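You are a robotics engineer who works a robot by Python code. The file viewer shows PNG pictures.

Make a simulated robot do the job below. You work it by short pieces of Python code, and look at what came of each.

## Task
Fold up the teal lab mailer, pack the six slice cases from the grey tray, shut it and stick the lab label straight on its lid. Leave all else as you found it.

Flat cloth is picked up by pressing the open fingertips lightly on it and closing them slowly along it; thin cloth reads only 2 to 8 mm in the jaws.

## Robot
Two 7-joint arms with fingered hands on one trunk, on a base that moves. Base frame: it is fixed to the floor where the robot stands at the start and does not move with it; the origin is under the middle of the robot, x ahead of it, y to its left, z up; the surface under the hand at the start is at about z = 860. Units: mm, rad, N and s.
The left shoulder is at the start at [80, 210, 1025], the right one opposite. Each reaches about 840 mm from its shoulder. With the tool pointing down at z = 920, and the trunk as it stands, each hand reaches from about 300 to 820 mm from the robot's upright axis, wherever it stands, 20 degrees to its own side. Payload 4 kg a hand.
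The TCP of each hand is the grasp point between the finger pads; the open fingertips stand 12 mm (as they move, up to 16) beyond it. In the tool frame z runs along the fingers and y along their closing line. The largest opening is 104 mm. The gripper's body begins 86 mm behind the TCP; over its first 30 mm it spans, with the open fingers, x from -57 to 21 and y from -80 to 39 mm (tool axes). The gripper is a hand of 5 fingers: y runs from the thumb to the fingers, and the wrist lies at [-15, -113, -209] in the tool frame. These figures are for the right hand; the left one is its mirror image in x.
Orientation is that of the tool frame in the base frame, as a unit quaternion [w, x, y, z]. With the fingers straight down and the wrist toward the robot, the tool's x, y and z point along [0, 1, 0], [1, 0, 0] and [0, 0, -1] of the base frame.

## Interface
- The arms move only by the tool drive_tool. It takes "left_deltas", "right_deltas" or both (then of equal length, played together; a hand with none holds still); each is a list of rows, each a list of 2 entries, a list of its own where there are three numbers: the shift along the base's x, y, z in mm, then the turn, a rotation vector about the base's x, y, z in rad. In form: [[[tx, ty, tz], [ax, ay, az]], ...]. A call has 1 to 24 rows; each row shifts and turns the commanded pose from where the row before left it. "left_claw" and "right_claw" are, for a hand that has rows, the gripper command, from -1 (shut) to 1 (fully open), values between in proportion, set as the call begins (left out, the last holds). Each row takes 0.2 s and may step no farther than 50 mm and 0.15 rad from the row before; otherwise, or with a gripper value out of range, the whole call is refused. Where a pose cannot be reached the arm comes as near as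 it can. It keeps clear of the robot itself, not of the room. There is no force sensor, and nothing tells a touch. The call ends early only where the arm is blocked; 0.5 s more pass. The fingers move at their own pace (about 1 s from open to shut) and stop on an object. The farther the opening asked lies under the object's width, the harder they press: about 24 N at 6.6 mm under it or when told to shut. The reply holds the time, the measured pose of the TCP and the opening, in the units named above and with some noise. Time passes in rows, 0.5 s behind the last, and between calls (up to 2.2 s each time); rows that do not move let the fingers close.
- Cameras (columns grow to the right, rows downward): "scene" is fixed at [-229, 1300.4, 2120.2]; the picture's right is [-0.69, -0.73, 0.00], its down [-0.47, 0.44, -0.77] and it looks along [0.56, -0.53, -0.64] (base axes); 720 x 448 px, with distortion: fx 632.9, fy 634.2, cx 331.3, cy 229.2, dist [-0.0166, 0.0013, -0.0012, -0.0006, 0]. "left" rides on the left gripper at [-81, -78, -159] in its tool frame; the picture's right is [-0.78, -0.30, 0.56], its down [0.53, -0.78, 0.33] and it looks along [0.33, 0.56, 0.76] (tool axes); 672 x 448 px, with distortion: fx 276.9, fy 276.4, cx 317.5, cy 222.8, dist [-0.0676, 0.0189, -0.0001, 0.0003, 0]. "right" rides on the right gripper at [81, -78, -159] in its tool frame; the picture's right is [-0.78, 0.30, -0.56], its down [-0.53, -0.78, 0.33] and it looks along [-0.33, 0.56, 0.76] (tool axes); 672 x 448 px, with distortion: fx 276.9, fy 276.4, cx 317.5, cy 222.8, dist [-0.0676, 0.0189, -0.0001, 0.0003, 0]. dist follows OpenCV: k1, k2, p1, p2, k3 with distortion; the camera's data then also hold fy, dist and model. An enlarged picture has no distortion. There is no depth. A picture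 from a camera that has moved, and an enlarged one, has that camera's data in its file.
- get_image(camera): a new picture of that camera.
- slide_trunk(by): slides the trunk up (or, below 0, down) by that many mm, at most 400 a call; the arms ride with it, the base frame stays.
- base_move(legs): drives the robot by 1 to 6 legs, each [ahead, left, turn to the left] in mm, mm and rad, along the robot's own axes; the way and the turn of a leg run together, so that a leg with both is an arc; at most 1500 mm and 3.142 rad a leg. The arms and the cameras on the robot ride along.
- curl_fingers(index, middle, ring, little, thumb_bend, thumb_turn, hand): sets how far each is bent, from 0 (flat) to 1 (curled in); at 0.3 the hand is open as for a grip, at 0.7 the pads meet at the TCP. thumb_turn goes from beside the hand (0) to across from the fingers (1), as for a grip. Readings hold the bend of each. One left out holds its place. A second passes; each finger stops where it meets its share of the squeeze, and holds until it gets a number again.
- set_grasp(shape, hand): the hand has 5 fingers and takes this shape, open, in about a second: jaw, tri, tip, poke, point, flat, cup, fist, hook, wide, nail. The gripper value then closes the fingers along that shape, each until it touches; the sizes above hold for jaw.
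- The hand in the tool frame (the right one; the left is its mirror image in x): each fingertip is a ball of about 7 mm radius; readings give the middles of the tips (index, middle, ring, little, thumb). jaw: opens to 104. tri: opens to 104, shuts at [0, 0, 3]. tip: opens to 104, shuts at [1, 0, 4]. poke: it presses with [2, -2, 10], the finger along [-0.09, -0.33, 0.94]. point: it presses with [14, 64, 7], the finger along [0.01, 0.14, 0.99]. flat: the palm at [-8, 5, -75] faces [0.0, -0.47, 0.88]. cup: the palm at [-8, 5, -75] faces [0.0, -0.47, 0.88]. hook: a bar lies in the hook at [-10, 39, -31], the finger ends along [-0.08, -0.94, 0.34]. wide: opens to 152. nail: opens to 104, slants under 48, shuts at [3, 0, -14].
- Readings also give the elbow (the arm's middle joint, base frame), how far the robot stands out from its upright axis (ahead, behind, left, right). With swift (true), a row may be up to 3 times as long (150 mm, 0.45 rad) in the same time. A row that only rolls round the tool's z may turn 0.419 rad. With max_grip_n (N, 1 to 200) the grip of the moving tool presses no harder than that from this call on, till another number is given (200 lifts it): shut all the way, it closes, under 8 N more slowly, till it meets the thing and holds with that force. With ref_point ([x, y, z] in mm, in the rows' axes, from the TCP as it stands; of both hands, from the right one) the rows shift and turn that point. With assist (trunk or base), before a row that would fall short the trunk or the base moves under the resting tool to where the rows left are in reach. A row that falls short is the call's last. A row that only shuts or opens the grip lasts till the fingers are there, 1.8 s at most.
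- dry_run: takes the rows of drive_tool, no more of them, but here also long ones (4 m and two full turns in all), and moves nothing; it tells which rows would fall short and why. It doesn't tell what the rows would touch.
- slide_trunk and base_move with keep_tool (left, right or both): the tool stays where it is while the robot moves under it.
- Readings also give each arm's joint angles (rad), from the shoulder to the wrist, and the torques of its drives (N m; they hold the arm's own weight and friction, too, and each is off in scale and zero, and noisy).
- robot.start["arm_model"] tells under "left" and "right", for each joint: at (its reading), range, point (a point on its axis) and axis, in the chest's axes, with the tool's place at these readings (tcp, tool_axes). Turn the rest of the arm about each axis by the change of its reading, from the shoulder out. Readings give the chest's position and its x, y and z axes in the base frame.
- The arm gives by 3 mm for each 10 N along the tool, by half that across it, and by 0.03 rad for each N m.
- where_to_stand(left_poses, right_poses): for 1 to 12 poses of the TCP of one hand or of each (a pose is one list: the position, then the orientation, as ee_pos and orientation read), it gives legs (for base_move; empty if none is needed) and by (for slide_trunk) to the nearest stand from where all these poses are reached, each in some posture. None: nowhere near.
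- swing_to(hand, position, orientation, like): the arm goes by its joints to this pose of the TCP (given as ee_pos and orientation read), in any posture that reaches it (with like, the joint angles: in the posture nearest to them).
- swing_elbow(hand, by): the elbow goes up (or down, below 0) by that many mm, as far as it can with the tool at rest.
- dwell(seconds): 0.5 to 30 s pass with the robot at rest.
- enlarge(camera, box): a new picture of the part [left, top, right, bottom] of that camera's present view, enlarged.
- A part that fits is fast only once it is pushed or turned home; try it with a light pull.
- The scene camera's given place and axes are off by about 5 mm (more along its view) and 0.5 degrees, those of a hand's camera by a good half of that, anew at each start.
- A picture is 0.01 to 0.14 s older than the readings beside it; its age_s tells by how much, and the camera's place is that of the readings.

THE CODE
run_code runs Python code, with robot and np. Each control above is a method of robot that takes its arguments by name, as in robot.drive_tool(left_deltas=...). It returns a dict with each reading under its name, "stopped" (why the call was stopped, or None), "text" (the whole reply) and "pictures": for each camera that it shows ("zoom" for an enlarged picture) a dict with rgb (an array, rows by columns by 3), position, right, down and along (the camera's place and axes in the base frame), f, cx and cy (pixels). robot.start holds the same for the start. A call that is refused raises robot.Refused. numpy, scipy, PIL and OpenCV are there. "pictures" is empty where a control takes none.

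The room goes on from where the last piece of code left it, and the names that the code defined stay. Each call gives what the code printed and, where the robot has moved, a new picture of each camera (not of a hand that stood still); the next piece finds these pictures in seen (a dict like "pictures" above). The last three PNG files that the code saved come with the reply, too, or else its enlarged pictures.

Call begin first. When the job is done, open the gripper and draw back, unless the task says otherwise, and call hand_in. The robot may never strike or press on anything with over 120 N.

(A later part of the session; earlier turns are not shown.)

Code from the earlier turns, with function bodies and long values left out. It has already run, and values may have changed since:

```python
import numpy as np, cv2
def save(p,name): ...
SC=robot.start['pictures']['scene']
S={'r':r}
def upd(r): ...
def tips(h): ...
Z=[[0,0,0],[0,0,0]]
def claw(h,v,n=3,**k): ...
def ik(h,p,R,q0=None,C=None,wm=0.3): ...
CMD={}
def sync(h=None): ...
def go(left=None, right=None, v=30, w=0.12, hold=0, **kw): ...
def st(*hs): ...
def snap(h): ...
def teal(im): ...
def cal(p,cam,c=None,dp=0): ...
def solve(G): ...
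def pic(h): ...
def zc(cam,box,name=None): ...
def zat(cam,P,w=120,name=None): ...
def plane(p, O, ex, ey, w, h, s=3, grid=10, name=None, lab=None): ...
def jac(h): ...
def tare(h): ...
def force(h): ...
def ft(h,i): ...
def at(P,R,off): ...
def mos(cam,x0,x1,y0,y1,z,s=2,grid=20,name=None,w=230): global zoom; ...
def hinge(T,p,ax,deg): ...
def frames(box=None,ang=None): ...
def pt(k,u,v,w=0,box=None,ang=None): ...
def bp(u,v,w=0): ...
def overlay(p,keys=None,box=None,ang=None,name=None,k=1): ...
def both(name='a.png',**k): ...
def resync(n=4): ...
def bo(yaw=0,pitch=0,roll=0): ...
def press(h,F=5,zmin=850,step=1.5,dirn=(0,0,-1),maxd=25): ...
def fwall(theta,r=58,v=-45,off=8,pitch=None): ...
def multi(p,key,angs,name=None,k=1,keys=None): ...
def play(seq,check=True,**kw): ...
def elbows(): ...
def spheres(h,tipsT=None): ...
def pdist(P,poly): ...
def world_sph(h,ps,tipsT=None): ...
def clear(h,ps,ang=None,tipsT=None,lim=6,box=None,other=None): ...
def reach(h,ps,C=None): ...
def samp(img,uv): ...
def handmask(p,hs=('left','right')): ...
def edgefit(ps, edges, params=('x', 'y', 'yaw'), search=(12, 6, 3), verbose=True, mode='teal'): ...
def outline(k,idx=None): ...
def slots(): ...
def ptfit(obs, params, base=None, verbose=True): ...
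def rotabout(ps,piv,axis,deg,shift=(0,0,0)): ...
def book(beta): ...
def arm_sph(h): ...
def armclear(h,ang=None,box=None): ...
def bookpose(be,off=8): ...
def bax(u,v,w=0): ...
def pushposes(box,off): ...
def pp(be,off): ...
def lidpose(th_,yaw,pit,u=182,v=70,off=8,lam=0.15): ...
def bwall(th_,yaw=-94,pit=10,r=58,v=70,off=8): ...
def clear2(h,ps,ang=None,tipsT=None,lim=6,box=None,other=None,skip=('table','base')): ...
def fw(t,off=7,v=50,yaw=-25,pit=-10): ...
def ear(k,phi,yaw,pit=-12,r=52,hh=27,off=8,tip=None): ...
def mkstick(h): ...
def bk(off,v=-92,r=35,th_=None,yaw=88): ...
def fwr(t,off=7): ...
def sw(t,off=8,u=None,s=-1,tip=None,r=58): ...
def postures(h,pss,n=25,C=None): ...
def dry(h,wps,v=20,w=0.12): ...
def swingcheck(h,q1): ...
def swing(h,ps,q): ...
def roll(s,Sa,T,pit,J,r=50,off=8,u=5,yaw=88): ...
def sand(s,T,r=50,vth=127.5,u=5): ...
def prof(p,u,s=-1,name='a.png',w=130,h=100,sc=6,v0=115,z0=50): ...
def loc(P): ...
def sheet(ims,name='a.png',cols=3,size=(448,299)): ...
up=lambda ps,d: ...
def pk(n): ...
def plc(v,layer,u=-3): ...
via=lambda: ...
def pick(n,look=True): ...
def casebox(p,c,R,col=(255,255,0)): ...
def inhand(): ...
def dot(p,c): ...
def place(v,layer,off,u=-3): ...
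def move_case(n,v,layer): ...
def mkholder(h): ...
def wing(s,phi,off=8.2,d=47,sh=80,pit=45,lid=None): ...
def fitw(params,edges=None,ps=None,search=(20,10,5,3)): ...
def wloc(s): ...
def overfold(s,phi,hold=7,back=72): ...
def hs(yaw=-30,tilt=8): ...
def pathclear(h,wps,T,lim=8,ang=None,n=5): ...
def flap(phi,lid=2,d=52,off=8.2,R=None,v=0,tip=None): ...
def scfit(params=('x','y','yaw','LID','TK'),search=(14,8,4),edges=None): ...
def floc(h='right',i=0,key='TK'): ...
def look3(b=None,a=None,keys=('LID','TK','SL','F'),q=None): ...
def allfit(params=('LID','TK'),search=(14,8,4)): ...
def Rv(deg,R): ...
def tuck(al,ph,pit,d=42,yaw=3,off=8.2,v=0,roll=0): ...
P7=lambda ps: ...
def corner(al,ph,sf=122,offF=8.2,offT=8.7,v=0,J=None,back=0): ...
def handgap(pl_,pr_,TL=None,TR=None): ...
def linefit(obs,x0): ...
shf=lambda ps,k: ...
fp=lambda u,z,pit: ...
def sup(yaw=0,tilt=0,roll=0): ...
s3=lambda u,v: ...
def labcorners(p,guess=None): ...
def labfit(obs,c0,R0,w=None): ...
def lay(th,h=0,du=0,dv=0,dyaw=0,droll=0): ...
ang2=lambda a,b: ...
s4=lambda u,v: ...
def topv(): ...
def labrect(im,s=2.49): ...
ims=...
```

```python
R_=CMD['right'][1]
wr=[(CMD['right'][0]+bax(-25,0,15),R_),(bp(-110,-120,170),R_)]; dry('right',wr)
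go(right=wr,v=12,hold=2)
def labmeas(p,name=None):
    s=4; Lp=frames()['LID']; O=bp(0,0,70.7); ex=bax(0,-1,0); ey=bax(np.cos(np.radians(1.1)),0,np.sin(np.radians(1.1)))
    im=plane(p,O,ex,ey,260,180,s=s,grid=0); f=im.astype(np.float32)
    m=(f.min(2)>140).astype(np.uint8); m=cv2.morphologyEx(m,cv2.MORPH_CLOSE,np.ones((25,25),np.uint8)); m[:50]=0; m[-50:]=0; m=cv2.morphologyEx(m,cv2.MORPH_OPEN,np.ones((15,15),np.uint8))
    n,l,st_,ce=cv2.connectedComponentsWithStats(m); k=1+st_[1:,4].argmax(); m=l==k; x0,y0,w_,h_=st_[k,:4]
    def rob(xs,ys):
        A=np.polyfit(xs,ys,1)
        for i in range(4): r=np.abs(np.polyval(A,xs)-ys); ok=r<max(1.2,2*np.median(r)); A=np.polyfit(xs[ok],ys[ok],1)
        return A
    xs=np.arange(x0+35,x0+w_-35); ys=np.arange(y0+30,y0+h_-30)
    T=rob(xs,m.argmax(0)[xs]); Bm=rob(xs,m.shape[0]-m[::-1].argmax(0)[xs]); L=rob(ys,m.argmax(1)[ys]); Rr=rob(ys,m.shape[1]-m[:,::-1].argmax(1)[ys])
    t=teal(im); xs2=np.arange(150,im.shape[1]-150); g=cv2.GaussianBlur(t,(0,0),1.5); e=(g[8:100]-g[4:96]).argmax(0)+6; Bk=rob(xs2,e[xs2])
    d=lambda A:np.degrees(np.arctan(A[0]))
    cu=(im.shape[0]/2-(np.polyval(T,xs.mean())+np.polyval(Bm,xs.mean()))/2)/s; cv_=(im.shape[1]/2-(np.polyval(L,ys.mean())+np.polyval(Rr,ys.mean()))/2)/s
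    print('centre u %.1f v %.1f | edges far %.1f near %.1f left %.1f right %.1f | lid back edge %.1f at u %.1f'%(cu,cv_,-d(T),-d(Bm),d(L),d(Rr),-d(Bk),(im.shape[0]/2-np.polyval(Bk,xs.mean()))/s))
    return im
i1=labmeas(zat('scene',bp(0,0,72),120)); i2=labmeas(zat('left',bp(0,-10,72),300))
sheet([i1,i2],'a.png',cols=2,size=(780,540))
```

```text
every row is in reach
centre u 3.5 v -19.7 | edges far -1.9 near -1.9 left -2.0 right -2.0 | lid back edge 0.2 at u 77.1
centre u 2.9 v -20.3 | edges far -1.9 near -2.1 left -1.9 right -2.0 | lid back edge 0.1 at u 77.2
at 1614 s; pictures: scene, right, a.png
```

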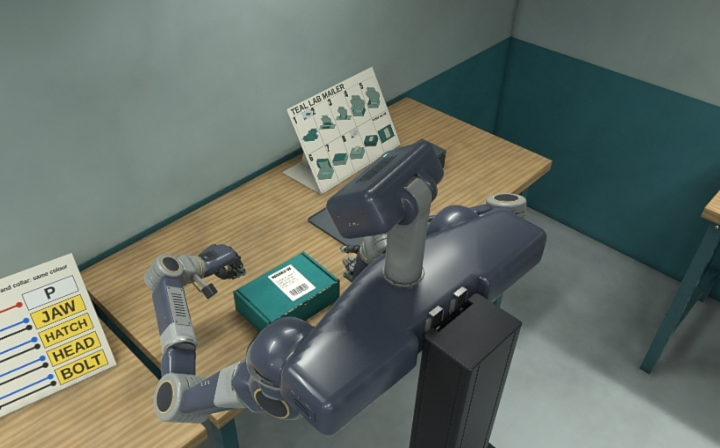

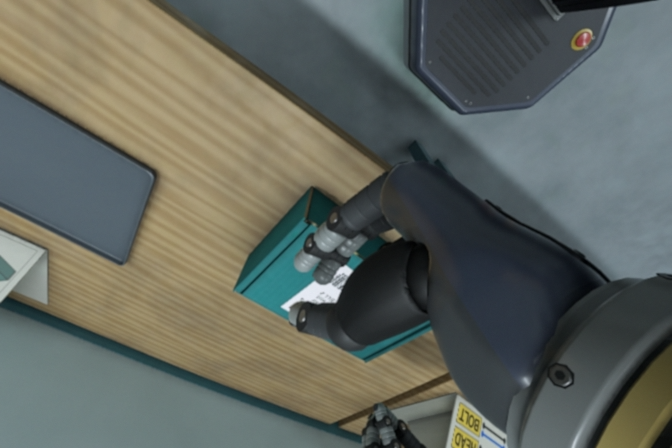

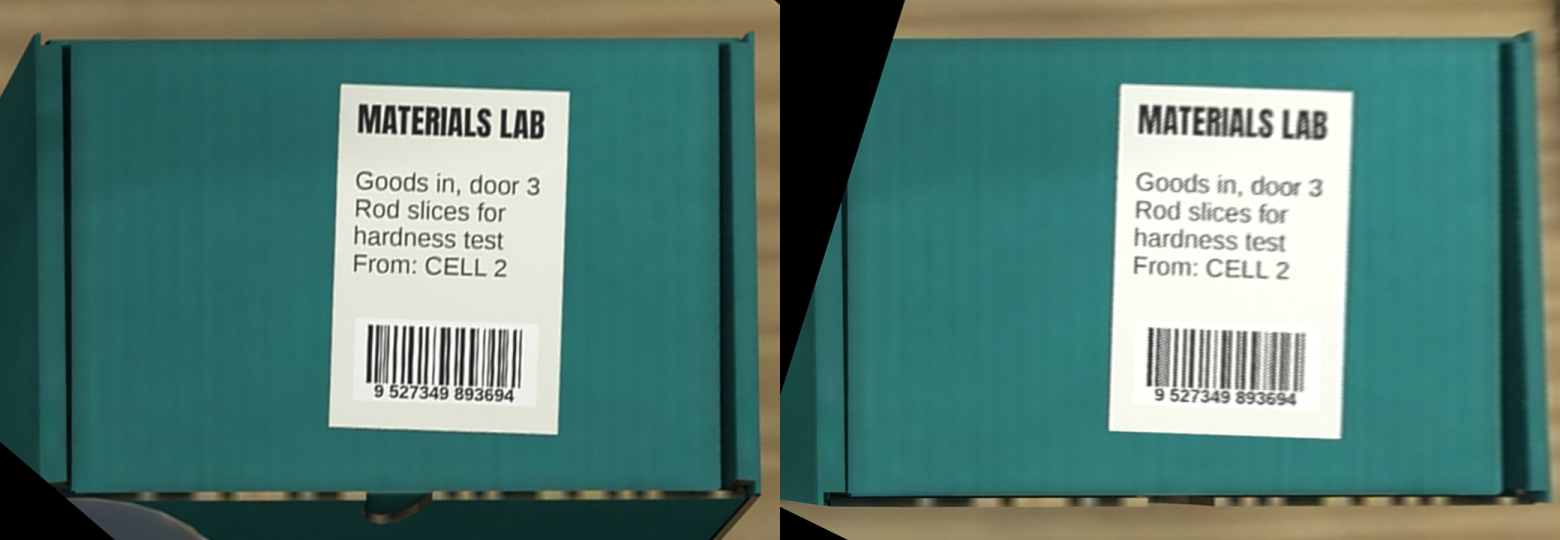

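```python
go(right=[(bp(-70,-260,230),CMD['right'][1])],v=18)
tgt=(bp(-20,-230,200),bo(65,10))
q1,e,m=ik('right',tgt[0],tgt[1],q0=np.array([1.0,1.3,-1.5,1.8,1.5,-1.0,0.])); print(q1,e,m); swingcheck('right',q1)
```

```text
[ 1.2  1.2 -1.2  1.2  1.9 -1.5 -1.2] 0.01595775949949829 0.5126580348941663
(643,310,1094|xmax 665 zmin 1067) (653,298,1091|xmax 675 zmin 1067) (661,289,1087|xmax 683 zmin 1068) (668,285,1082|xmax 689 zmin 1066) (674,284,1077|xmax 692 zmin 1060) (679,286,1071|xmax 694 zmin 1055) (682,292,1066|xmax 699 zmin 1051) (686,301,1063|xmax 709 zmin 1048) (689,312,1061|xmax 719 zmin 1047) (692,325,1061|xmax 733 zmin 1048) (694,339,1063|xmax 745 zmin 1046)
at 1617 s; pictures: scene, right
```

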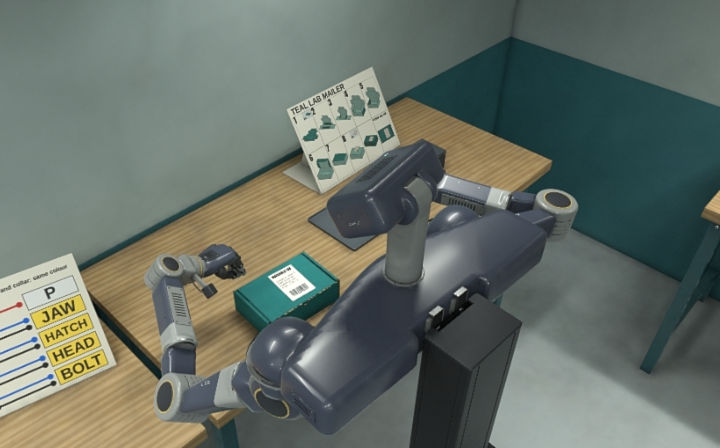

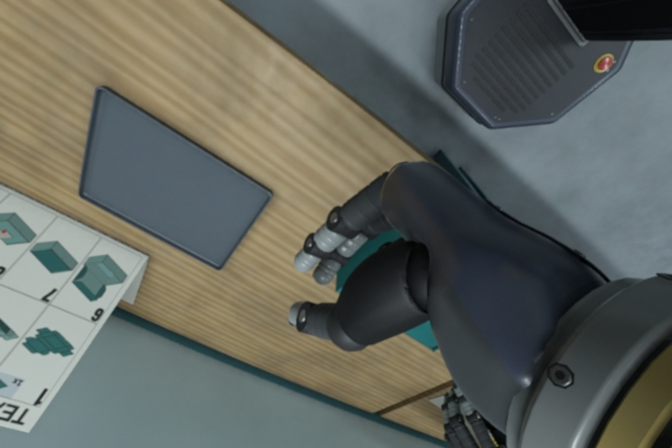

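```python
swing('right',tgt,q1)
HR=mkholder('right')
go(right=[(bp(30,-170,140),bo(75,25))],v=15,hold=1)
HL=np.array(S['r']['left_fingertips']); print(HL)
Rn=Rv(-20,bo(-85,0))
nd=lambda v,z: at(bp(-42,v,z),Rn,HL[0])
print(np.array([loc(nd(32,77)[0]+Rn.apply(t)) for t in HL]), handgap(nd(15,77),CMD['right']))
dry('left',[nd(60,130),nd(32,90),nd(32,76),nd(15,76)])
go(left=[nd(60,130),nd(32,90)],v=14); go(left=[nd(32,82)],v=3,hold=1); tare('left')
for z_ in (80,78.5,77,75.5,74):
    go(left=[nd(32,z_)],v=2); f=force('left'); print(z_,f,loc(tips('left')[0]),S['r']['left_fingertips'][0])
    if f[2]<-1.5: break
sheet([zat('right',bp(-42,25,72),90),zat('left',bp(-42,25,72),100),labmeas(zat('right',bp(0,-10,72),300))],'a.png',cols=2,size=(672,448))
```

```text
right pos [ 695.4  337.8 1062.5] err [ 0.5 -1.4 -1. ] [0.2 0.4 0.1] w 18.3 q [ 1.3  1.3 -1.2  1.2  1.9 -1.5 -1.2]
elbows [496.4, 1007.0, 1091.1] [349.3, 218.9, 1175.2]
right holder [[6.0, 1.6, 4.5], [-11.1, 1.9, 2.9], [-28.0, 3.8, -0.2], [-36.7, -4.3, -18.7], [-1.1, -5.9, 3.2]]
[[ -5.8  15.9   7.2]
 [ 11.4   3.3   2.8]
 [ 26.7   3.9  -0.1]
 [ 34.6  -7.9 -26.4]
 [ -1.1   6.6  -0.8]]
[[-42.   32.   77. ]
 [-28.4  46.1  86.6]
 [-15.1  46.8  94.6]
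 [-17.6  59.2 121.6]
 [-41.1  41.7  85.8]] (160, 'ring1', 'idxT')
every row is in reach
80 [0.1 0.3 0.2] [-41.9  31.7  80.9] [-5.8, 15.9, 7.2]
78.5 [-0.2  0.4  0.2] [-43.5  30.5  79.1] [-5.8, 15.9, 7.2]
77 [-0.3 -0.3  0.1] [-41.   30.3  77.4] [-5.8, 15.9, 7.2]
75.5 [-0.4  1.2  0.5] [-42.4  31.2  76.4] [-5.8, 15.9, 7.2]
74 [ 0.3  0.1 -1.2] [-41.2  30.3  75.1] [-5.8, 15.9, 7.2]
centre u 3.1 v -17.5 | edges far -2.0 near -2.1 left -0.8 right -1.6 | lid back edge 0.3 at u 77.5
at 1639 s; pictures: scene, right, left, a.png
```

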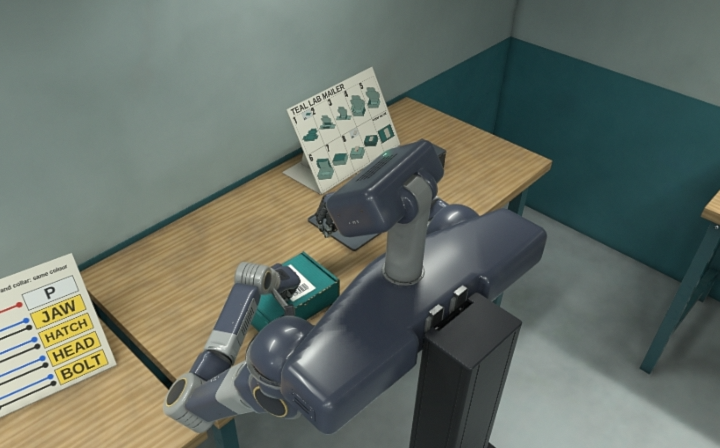

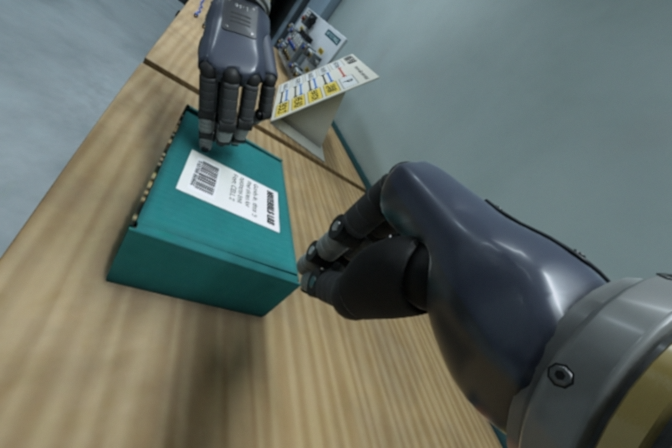

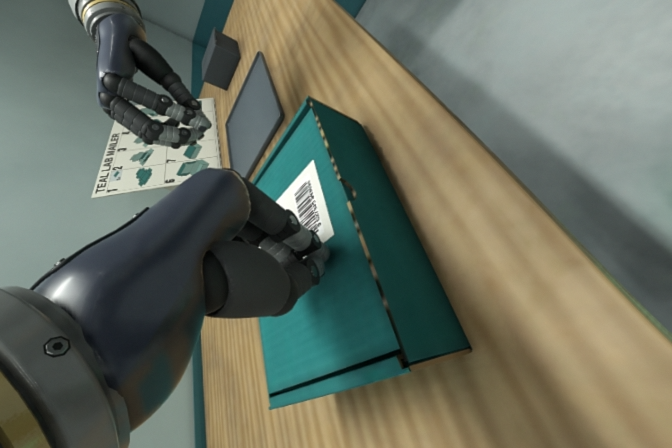

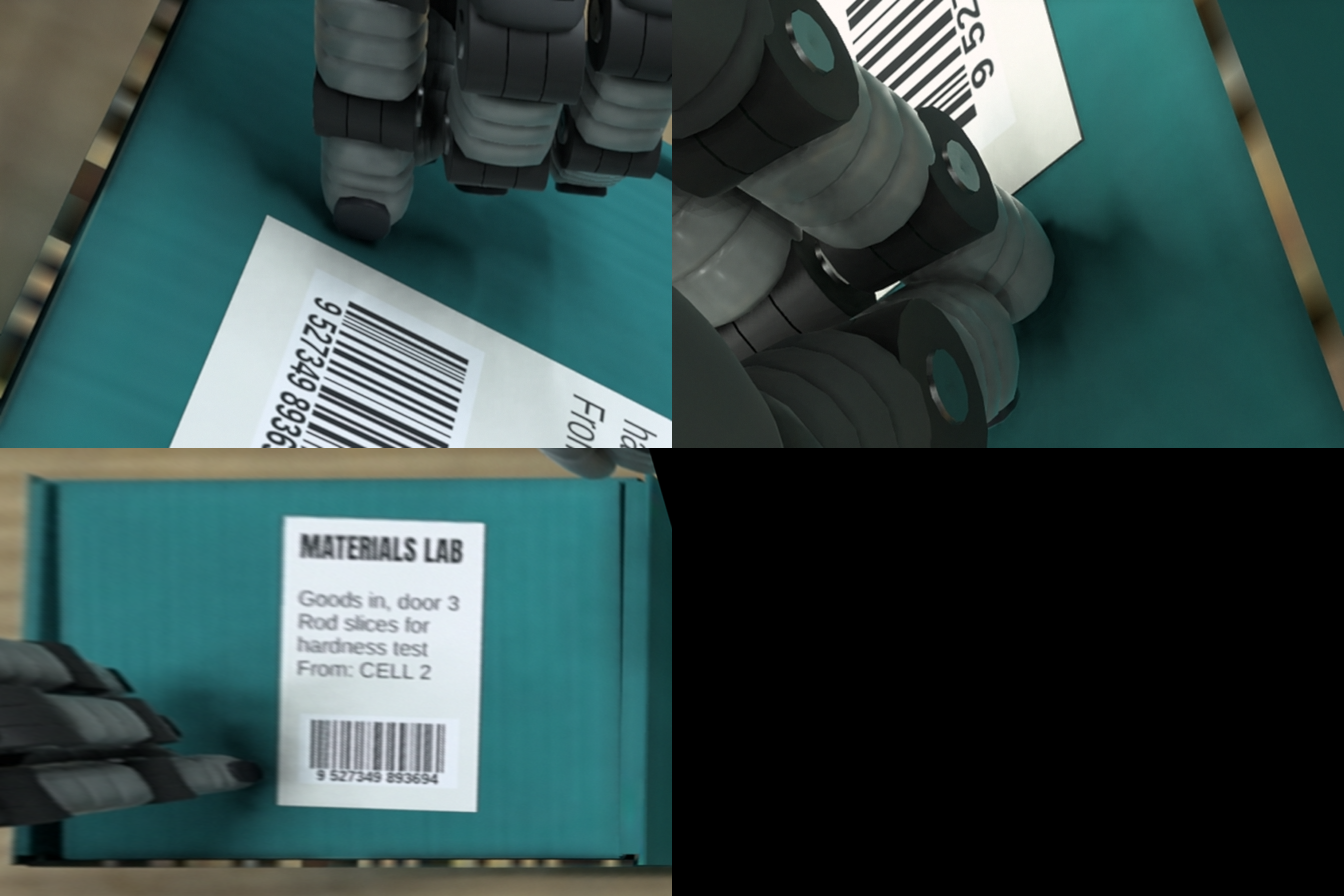

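```python
def labang(p):
    import io,contextlib
    buf=io.StringIO()
    with contextlib.redirect_stdout(buf): im=labmeas(p)
    s=buf.getvalue(); t=s.split(); return (float(t[8])+float(t[10]))/2-float(t[19]),s.strip(),im
ims=[]
for v_ in (28,26.5,25,23.5,22):
    go(left=[nd(v_,74)],v=1.5,hold=1)
    an,s,im=labang(zat('right',bp(0,-10,72),300)); print(v_,round(an,2),s,force('left')); ims.append(zat('right',bp(-42,22,72),70))
    if an>-0.7: break
sheet(ims+[im],'a.png',cols=3,size=(560,373))
```

```text
28 -2.45 centre u 3.1 v -17.9 | edges far -2.1 near -2.2 left -0.3 right -1.3 | lid back edge 0.3 at u 77.5 [-0.1 -0.  -1.5]
26.5 -2.45 centre u 3.1 v -18.7 | edges far -2.1 near -2.2 left 3.6 right -1.3 | lid back edge 0.3 at u 77.5 [-0.2 -0.3 -1.9]
25 -2.45 centre u 3.0 v -18.6 | edges far -2.1 near -2.2 left 3.1 right -1.3 | lid back edge 0.3 at u 77.5 [ 0.1 -0.3 -0.8]
23.5 -2.1 centre u 3.1 v -18.8 | edges far -1.6 near -1.8 left 0.2 right -0.9 | lid back edge 0.4 at u 77.5 [ 0.2 -0.2 -1.3]
22 -1.35 centre u 3.3 v -20.3 | edges far -1.0 near -1.1 left 3.4 right -0.2 | lid back edge 0.3 at u 77.6 [-0.  -0.  -1.3]
at 1642 s; pictures: scene, left, a.png
```

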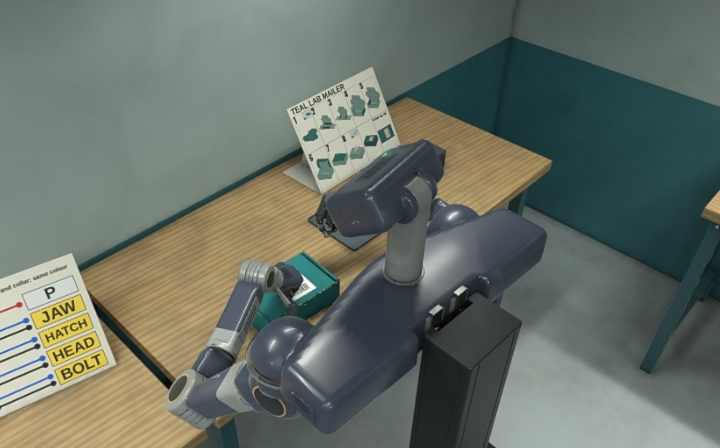

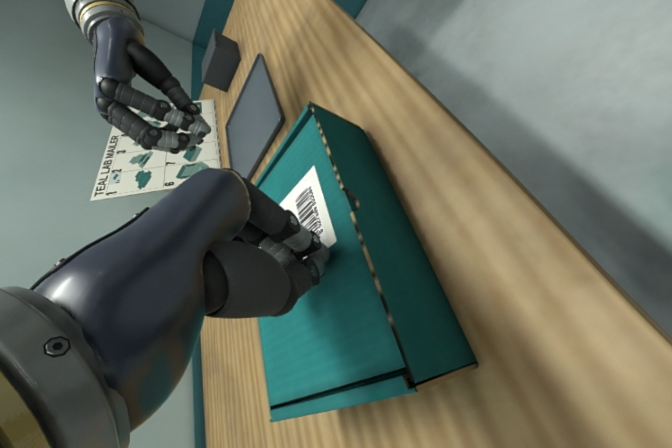

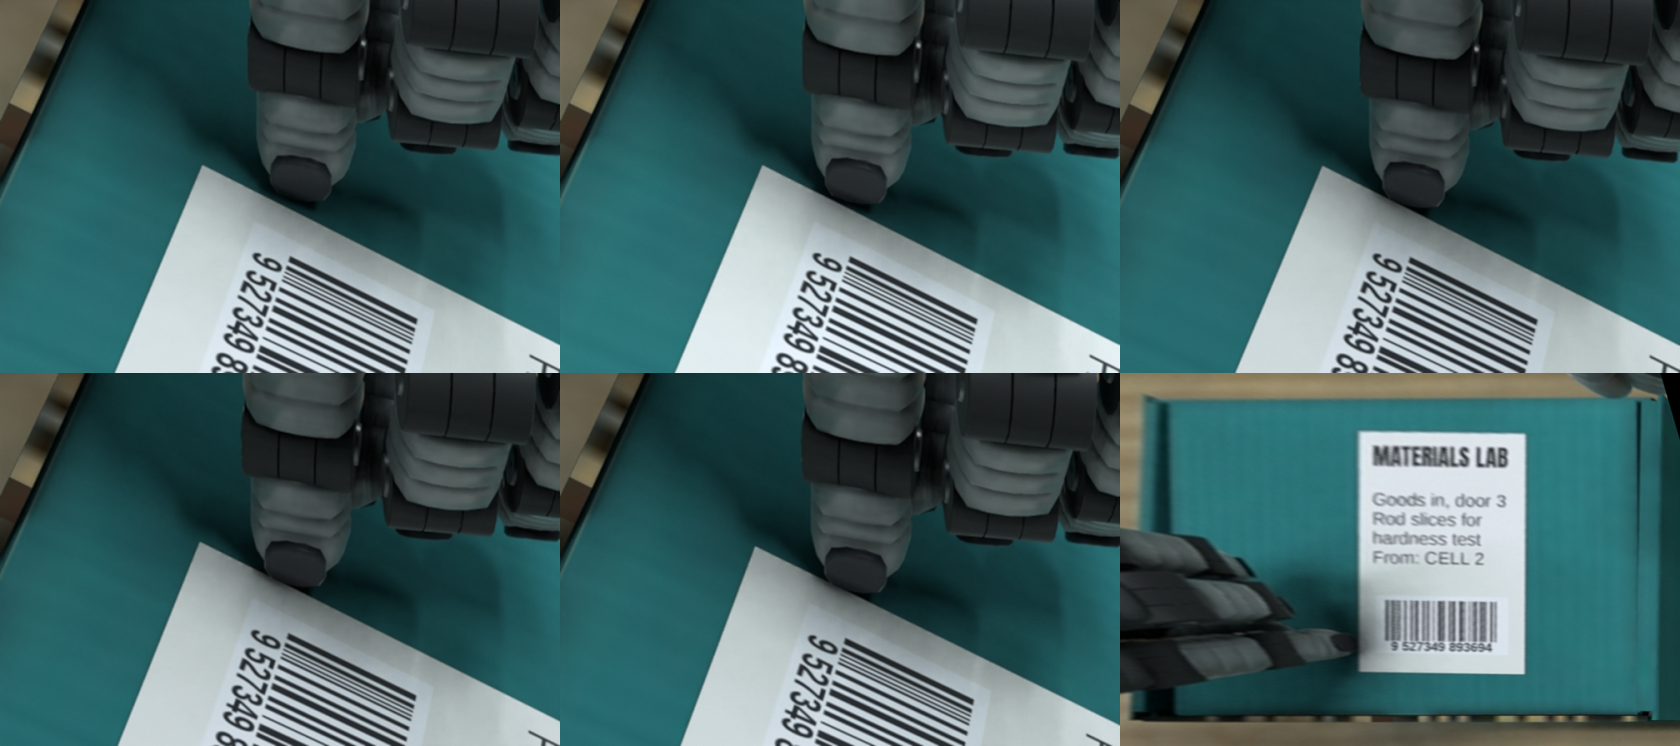

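```python
for v_ in (21,20):
    go(left=[nd(v_,74)],v=1.5,hold=1)
    an,s,im=labang(zat('right',bp(0,-10,72),300)); print(v_,round(an,2),s)
    if an>-0.5: break
go(left=[nd(v_+5,75.5)],v=2); go(left=[nd(v_+10,95)],v=5); go(left=[(bp(45,120,150),bo(-80,25))],v=15,hold=2)
i1=labmeas(zat('scene',bp(0,0,72),120)); i2=labmeas(zat('left',bp(0,-10,72),300)); i3=labmeas(zat('right',bp(0,-10,72),300))
sheet([i1,i2],'a.png',cols=2,size=(780,540))
```

```text
21 -0.75 centre u 3.4 v -20.7 | edges far -0.3 near -0.6 left 2.0 right 0.4 | lid back edge 0.3 at u 77.6
20 -0.45 centre u 3.3 v -21.8 | edges far 0.0 near -0.3 left 6.1 right 0.6 | lid back edge 0.3 at u 77.5
centre u 3.0 v -22.1 | edges far -0.0 near -0.2 left -0.5 right -0.6 | lid back edge 0.2 at u 77.1
centre u 2.3 v -19.5 | edges far -0.3 near -0.3 left -1.0 right -1.4 | lid back edge 0.0 at u 75.9
centre u 3.1 v -20.6 | edges far -0.0 near 0.0 left 0.9 right 0.6 | lid back edge 0.4 at u 77.5
at 1648 s; pictures: scene, left, a.png
```

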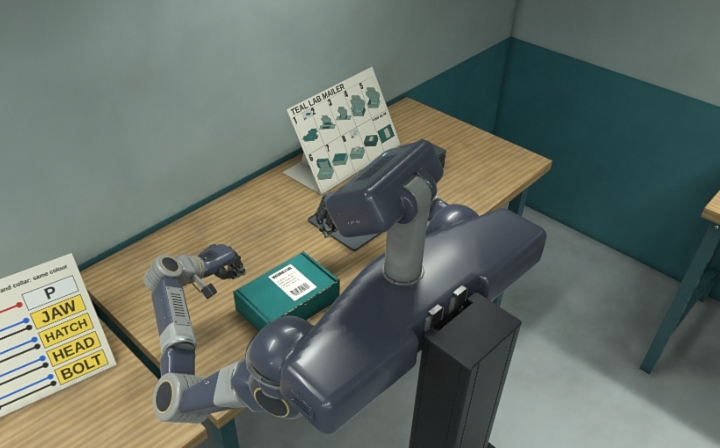

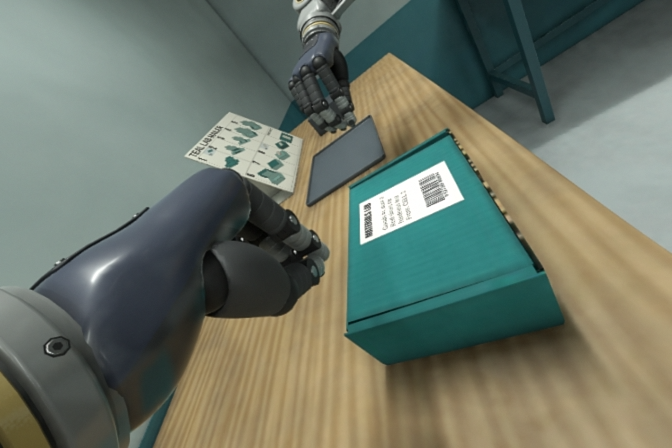

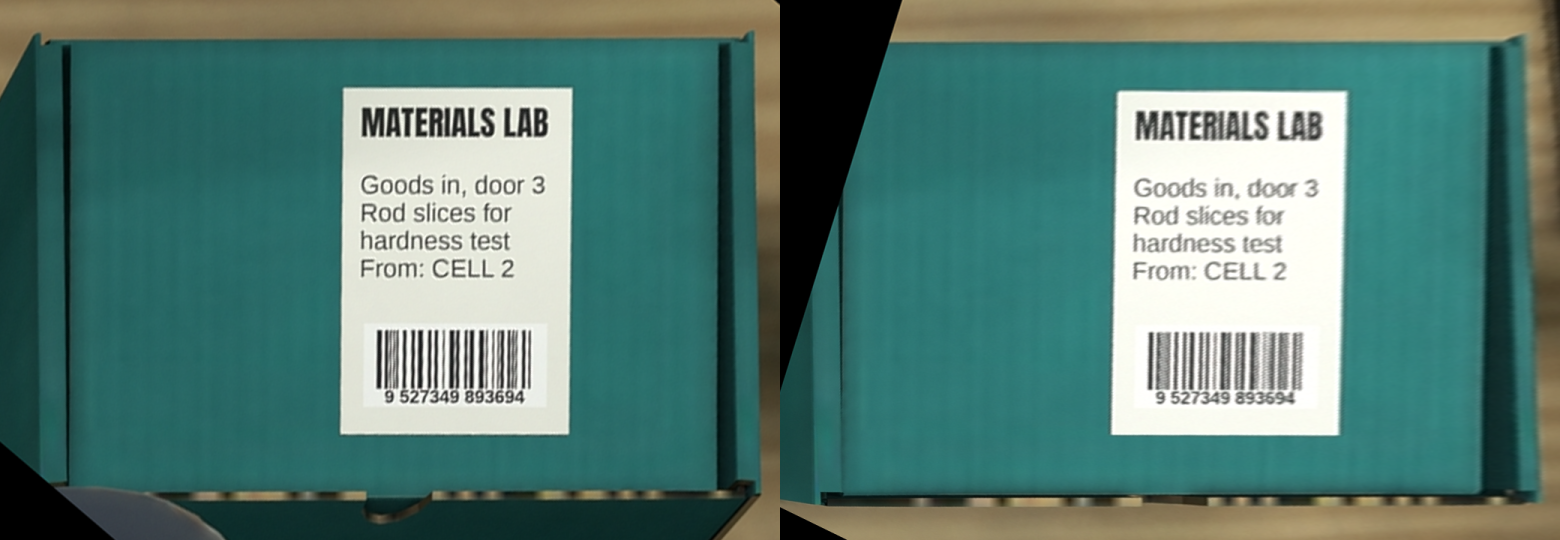

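```python
go(left=[(bp(30,190,170),bo(-75,20))],v=15)
Rp=bo(80,0)
pp=lambda u,v,z: at(bp(u,v,z),Rp,[-2,0,4.2])
dry('right',[pp(3,-21,110),pp(3,-21,70),pp(45,-21,70),pp(-40,-21,70)])
go(right=[(bp(10,-100,150),bo(80,10)),pp(3,-21,100)],v=14); go(right=[pp(3,-21,81)],v=4,hold=1)
press('right',8,step=1.2,maxd=16); upd(robot.dwell(seconds=3)); print(force('right'))
ims=[zat('left',bp(-20,-20,70),260),zat('right',bp(-70,0,70),260)]
go(right=[up(CMD['right'],8)],v=3); go(right=[pp(3,-21,95)],v=6,hold=1)
ims+=[zat('left',bp(-20,-20,70),260),labmeas(zat('left',bp(0,-10,72),300))]
sheet(ims,'a.png',cols=2,size=(672,448))
```

```text
every row is in reach
right press 8.4 cmd [724.7 547.5 940.3] F [ 1.5  1.  -8.1] tips z [940.7 941.4 944.6 972.5 941.3]
[ 1.  -0.4 -6.8]
centre u 3.1 v -19.9 | edges far 0.2 near 0.0 left -0.9 right 7.7 | lid back edge 0.0 at u 77.0
at 1663 s; pictures: scene, right, left, a.png
```

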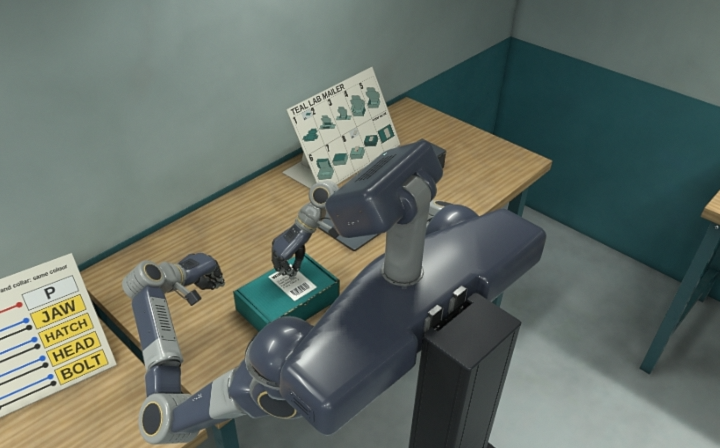

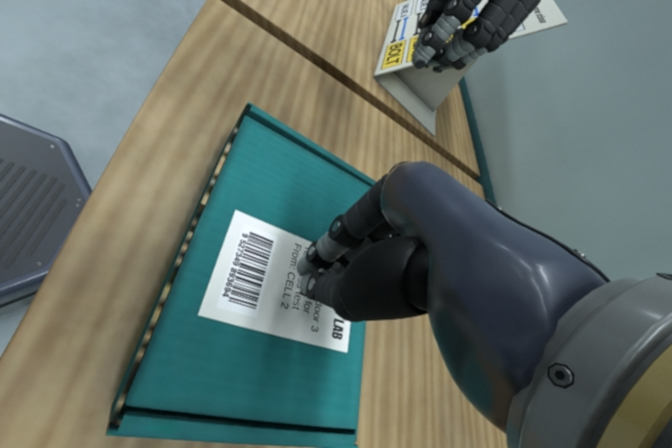

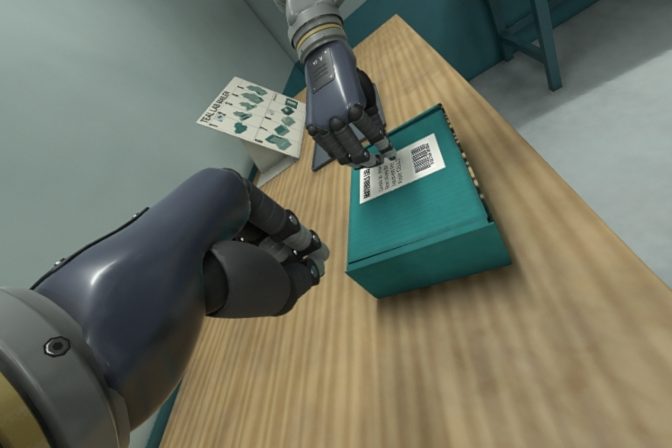

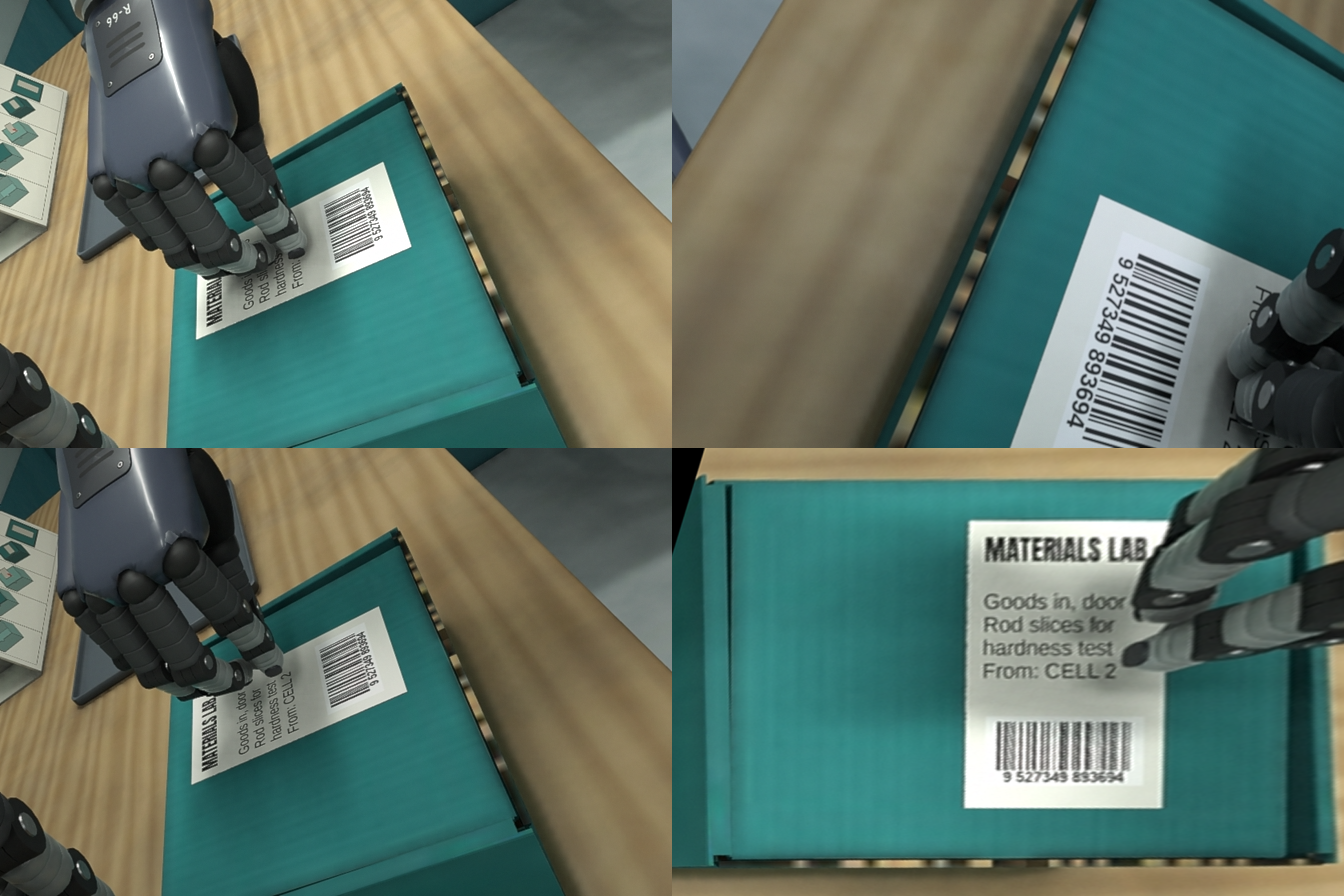

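```python
for u_,v_ in ((42,5),(42,-47),(-40,-47),(-40,5),(-40,-21),(42,-21),(0,-21)):
    go(right=[pp(u_,v_,90)],v=12); go(right=[pp(u_,v_,78)],v=4,hold=1)
    press('right',9,step=1.5,maxd=12); upd(robot.dwell(seconds=1.5))
    go(right=[pp(u_,v_,90)],v=5)
go(right=[(bp(10,-100,150),bo(80,10)),(bp(30,-170,140),bo(75,25))],v=14,hold=2)
i1=labmeas(zat('scene',bp(0,0,72),120)); i2=labmeas(zat('left',bp(0,-10,72),300)); i3=labmeas(zat('right',bp(0,-10,72),300))
sheet([i1,i2],'a.png',cols=2,size=(780,540))
```

```text
right press 6.0 cmd [764.7 571.9 939.7] F [ 1.   1.1 -9. ] tips z [940.8 942.  945.2 973.  940.7]
right press 6.0 cmd [762.5 519.9 939.7] F [  1.6   1.7 -12.2] tips z [941.8 942.3 945.5 973.3 941.6]
right press 7.5 cmd [680.6 523.3 938.2] F [  1.4   2.3 -10.3] tips z [939.3 939.4 942.6 970.5 938.2]
right press 7.5 cmd [682.8 575.3 938.2] F [  1.7   1.8 -10.7] tips z [940.8 940.9 944.1 971.9 938.8]
right press 7.5 cmd [681.7 549.3 938.2] F [  1.2   2.6 -10.7] tips z [942.4 942.5 945.7 973.5 940.4]
right press 4.5 cmd [763.6 545.9 941.2] F [ 0.2  0.9 -9.5] tips z [943.7 943.8 947.  974.8 943.1]
right press 6.0 cmd [721.7 547.6 939.7] F [  1.    1.3 -10.7] tips z [942.7 942.8 946.  973.8 940.7]
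centre u 3.0 v -22.0 | edges far -0.0 near -0.0 left -0.5 right -0.6 | lid back edge 0.2 at u 77.1
centre u 2.9 v -22.2 | edges far 0.0 near -0.1 left -0.9 right -1.2 | lid back edge 0.1 at u 77.0
centre u 2.5 v -19.7 | edges far -0.0 near -0.0 left 0.9 right 0.7 | lid back edge 0.4 at u 76.7
at 1715 s; pictures: scene, right, a.png
```

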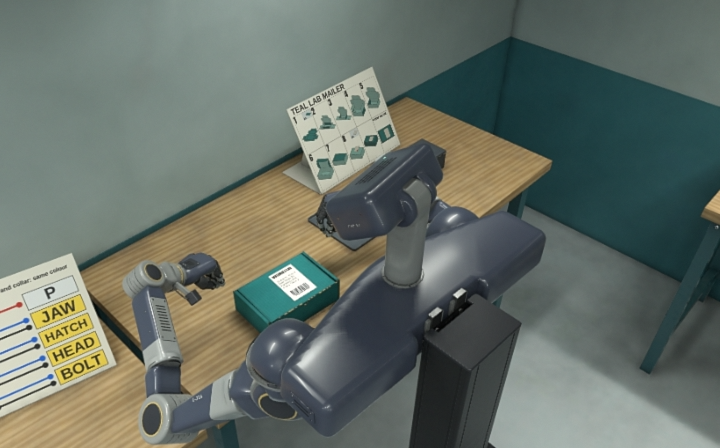

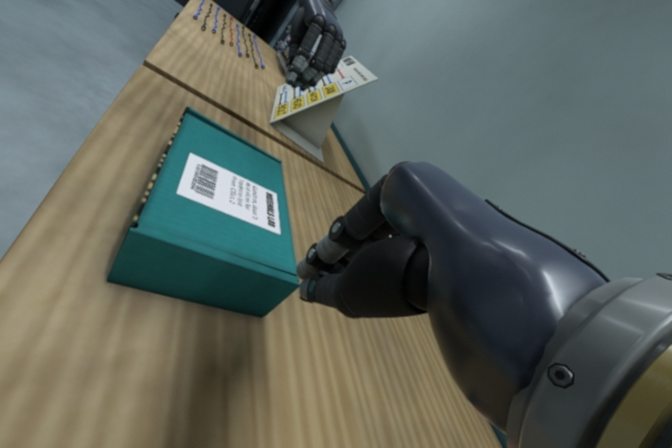

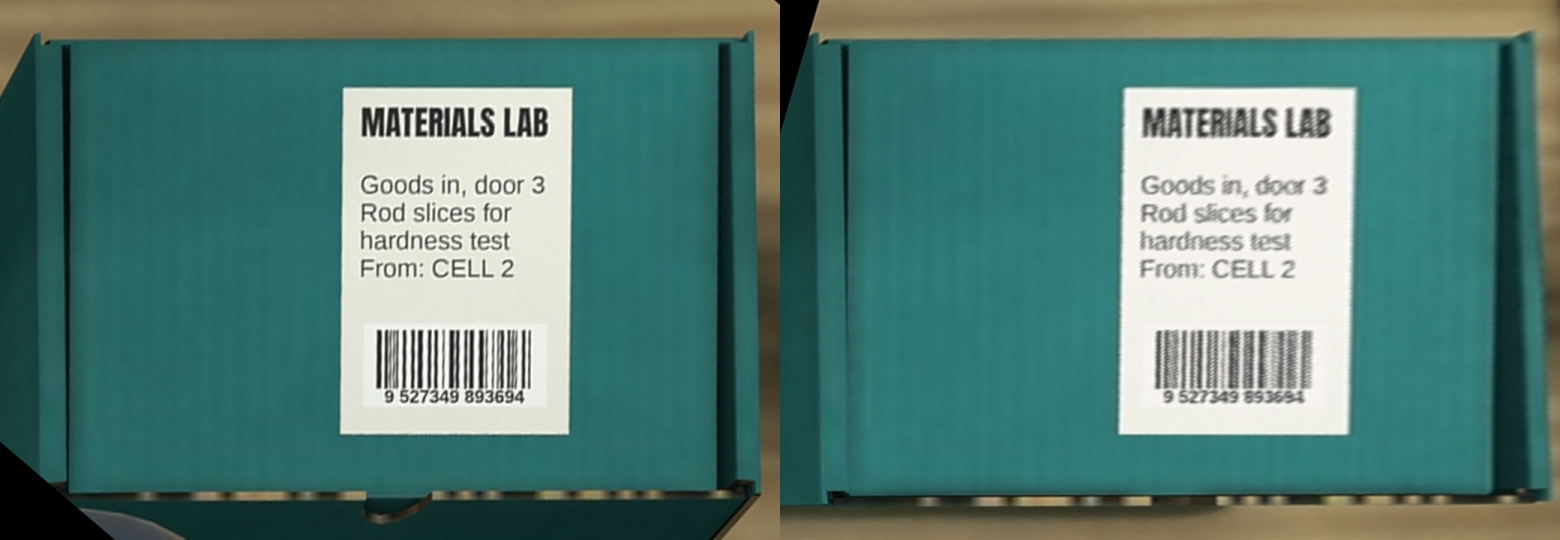

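```python
HL=np.array(S['r']['left_fingertips']); print(HL[0])
go(left=[nd(60,130),nd(28,90)],v=14); go(left=[nd(28,80)],v=3,hold=1); tare('left')
go(left=[nd(28,76),nd(28,73.5)],v=1.5,hold=1); print(force('left'),loc(tips('left')[0]))
ims=[]
for v_ in (23,20,18.5,17):
    go(left=[nd(v_,73.5)],v=1.5,hold=1)
    an,s,im=labang(zat('right',bp(0,-10,72),300)); print(v_,round(an,2),s,force('left'),loc(tips('left')[0])); ims.append(zat('right',bp(-42,20,72),70))
    if an>0.2: break
go(left=[nd(v_+2,77)],v=2); go(left=[nd(v_+10,95)],v=5); go(left=[(bp(30,190,170),bo(-75,20))],v=15,hold=2)
i1=labmeas(zat('scene',bp(0,0,72),120))
sheet(ims+[i1],'a.png',cols=3,size=(560,373))
```

```text
[-5.6 16.3  6.6]
[-0.8  0.2 -0.8] [-43.1  28.2  75.6]
23 -0.35 centre u 2.5 v -20.4 | edges far -0.0 near -0.1 left 1.7 right 0.6 | lid back edge 0.3 at u 76.6 [-0.5 -1.1 -2.2] [-44.3  24.8  73.8]
20 -0.5 centre u 2.6 v -21.4 | edges far 0.0 near -0.4 left 6.6 right 0.6 | lid back edge 0.3 at u 76.7 [ 0.1 -0.9 -2.1] [-44.3  21.5  74.1]
18.5 -0.45 centre u 2.6 v -21.1 | edges far -0.0 near -0.3 left 5.7 right 0.7 | lid back edge 0.3 at u 76.8 [-0.6 -1.5 -2.7] [-44.4  21.   74. ]
17 -0.45 centre u 2.5 v -21.7 | edges far 0.1 near -0.0 left 6.0 right 0.9 | lid back edge 0.5 at u 76.6 [ 0.2 -3.  -3. ] [-44.4  20.1  74.8]
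centre u 2.9 v -23.1 | edges far 0.3 near 0.4 left -0.3 right -0.3 | lid back edge 0.4 at u 77.1
at 1729 s; pictures: scene, a.png
```

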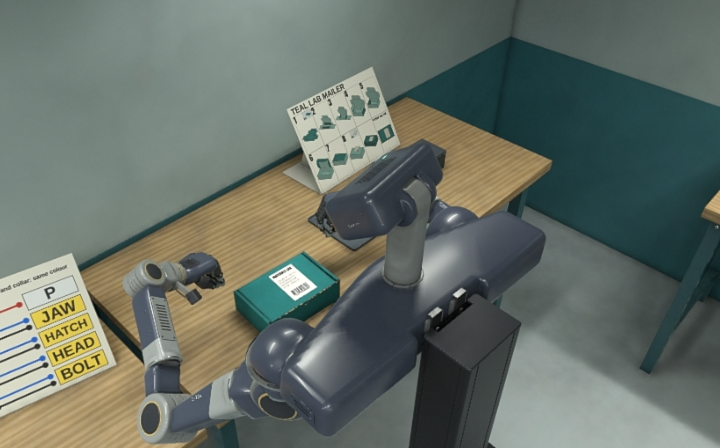

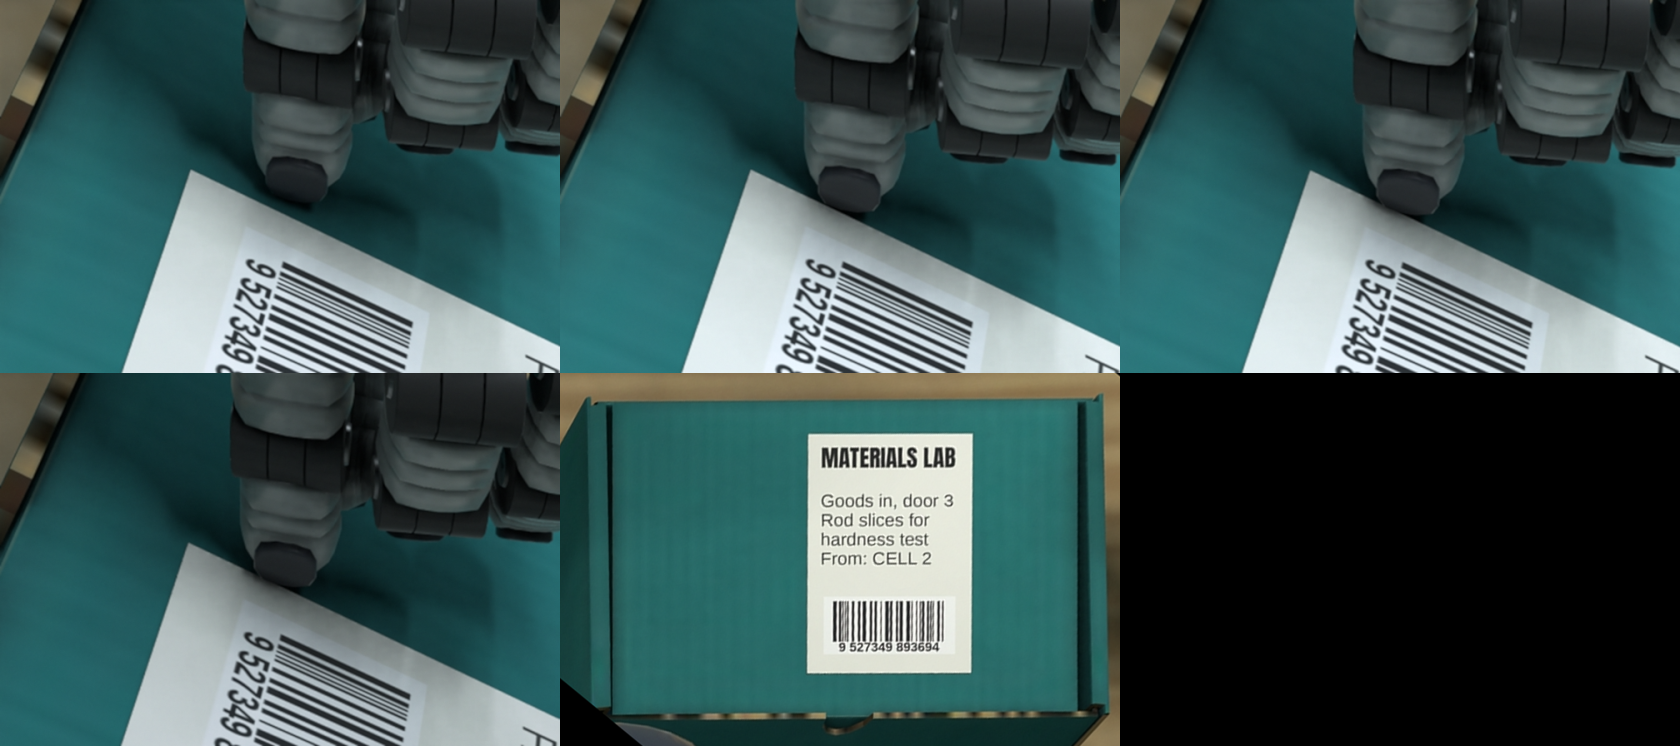

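```python
go(left=[(bp(-70,220,230),bo(-40,0))],right=[(bp(-70,-170,230),bo(35,0))],v=18)
for h in ('left','right'):
    upd(robot.drive_tool(**{h+'_deltas':[Z]},max_grip_n=200)); upd(robot.set_grasp(shape='jaw',hand=h)); claw(h,1,5)
F1=zat('right',bp(0,0,50),260); F2=zat('left',bp(0,0,50),260)
r=upd(robot.base_move(legs=[[-300,-450,0]])); print(r['stopped'],r['robot x, y, heading']); sync(); upd(robot.dwell(seconds=10)); st()
now=pic('scene'); F3=zat('scene',bp(0,0,40),130)
sheet([F1,F2,F3],'a.png',cols=3,size=(600,400))
save(np.hstack([cv2.resize(SC['rgb'],None,fx=1.3,fy=1.3),cv2.resize(now['rgb'],None,fx=1.3,fy=1.3)]),'b.png')
d=np.abs(cv2.GaussianBlur(SC['rgb'],(0,0),1).astype(int)-cv2.GaussianBlur(now['rgb'],(0,0),1).astype(int)).max(2); save(cv2.resize(np.clip(d*3,0,255).astype(np.uint8),None,fx=2,fy=2),'c.png')
```

```text
None [-101.7, 259.8, -0.007]
left pos [ 364.2  341.8 1095.2] err [0.9 1.  0. ] [-0.   0.1 -0. ] w 101.4 q [ 0.7  1.1 -1.1  1.9  1.1 -1.5  0.2]
right pos [ 344.8  -48.7 1093.1] err [ 2.   1.  -1.5] [-0.1  0.1  0. ] w 101.1 q [ 1.4  1.4 -1.3  1.9  1.6 -1.3 -0.2]
at 1749 s; pictures: scene, right, left, a.png, b.png, c.png
```

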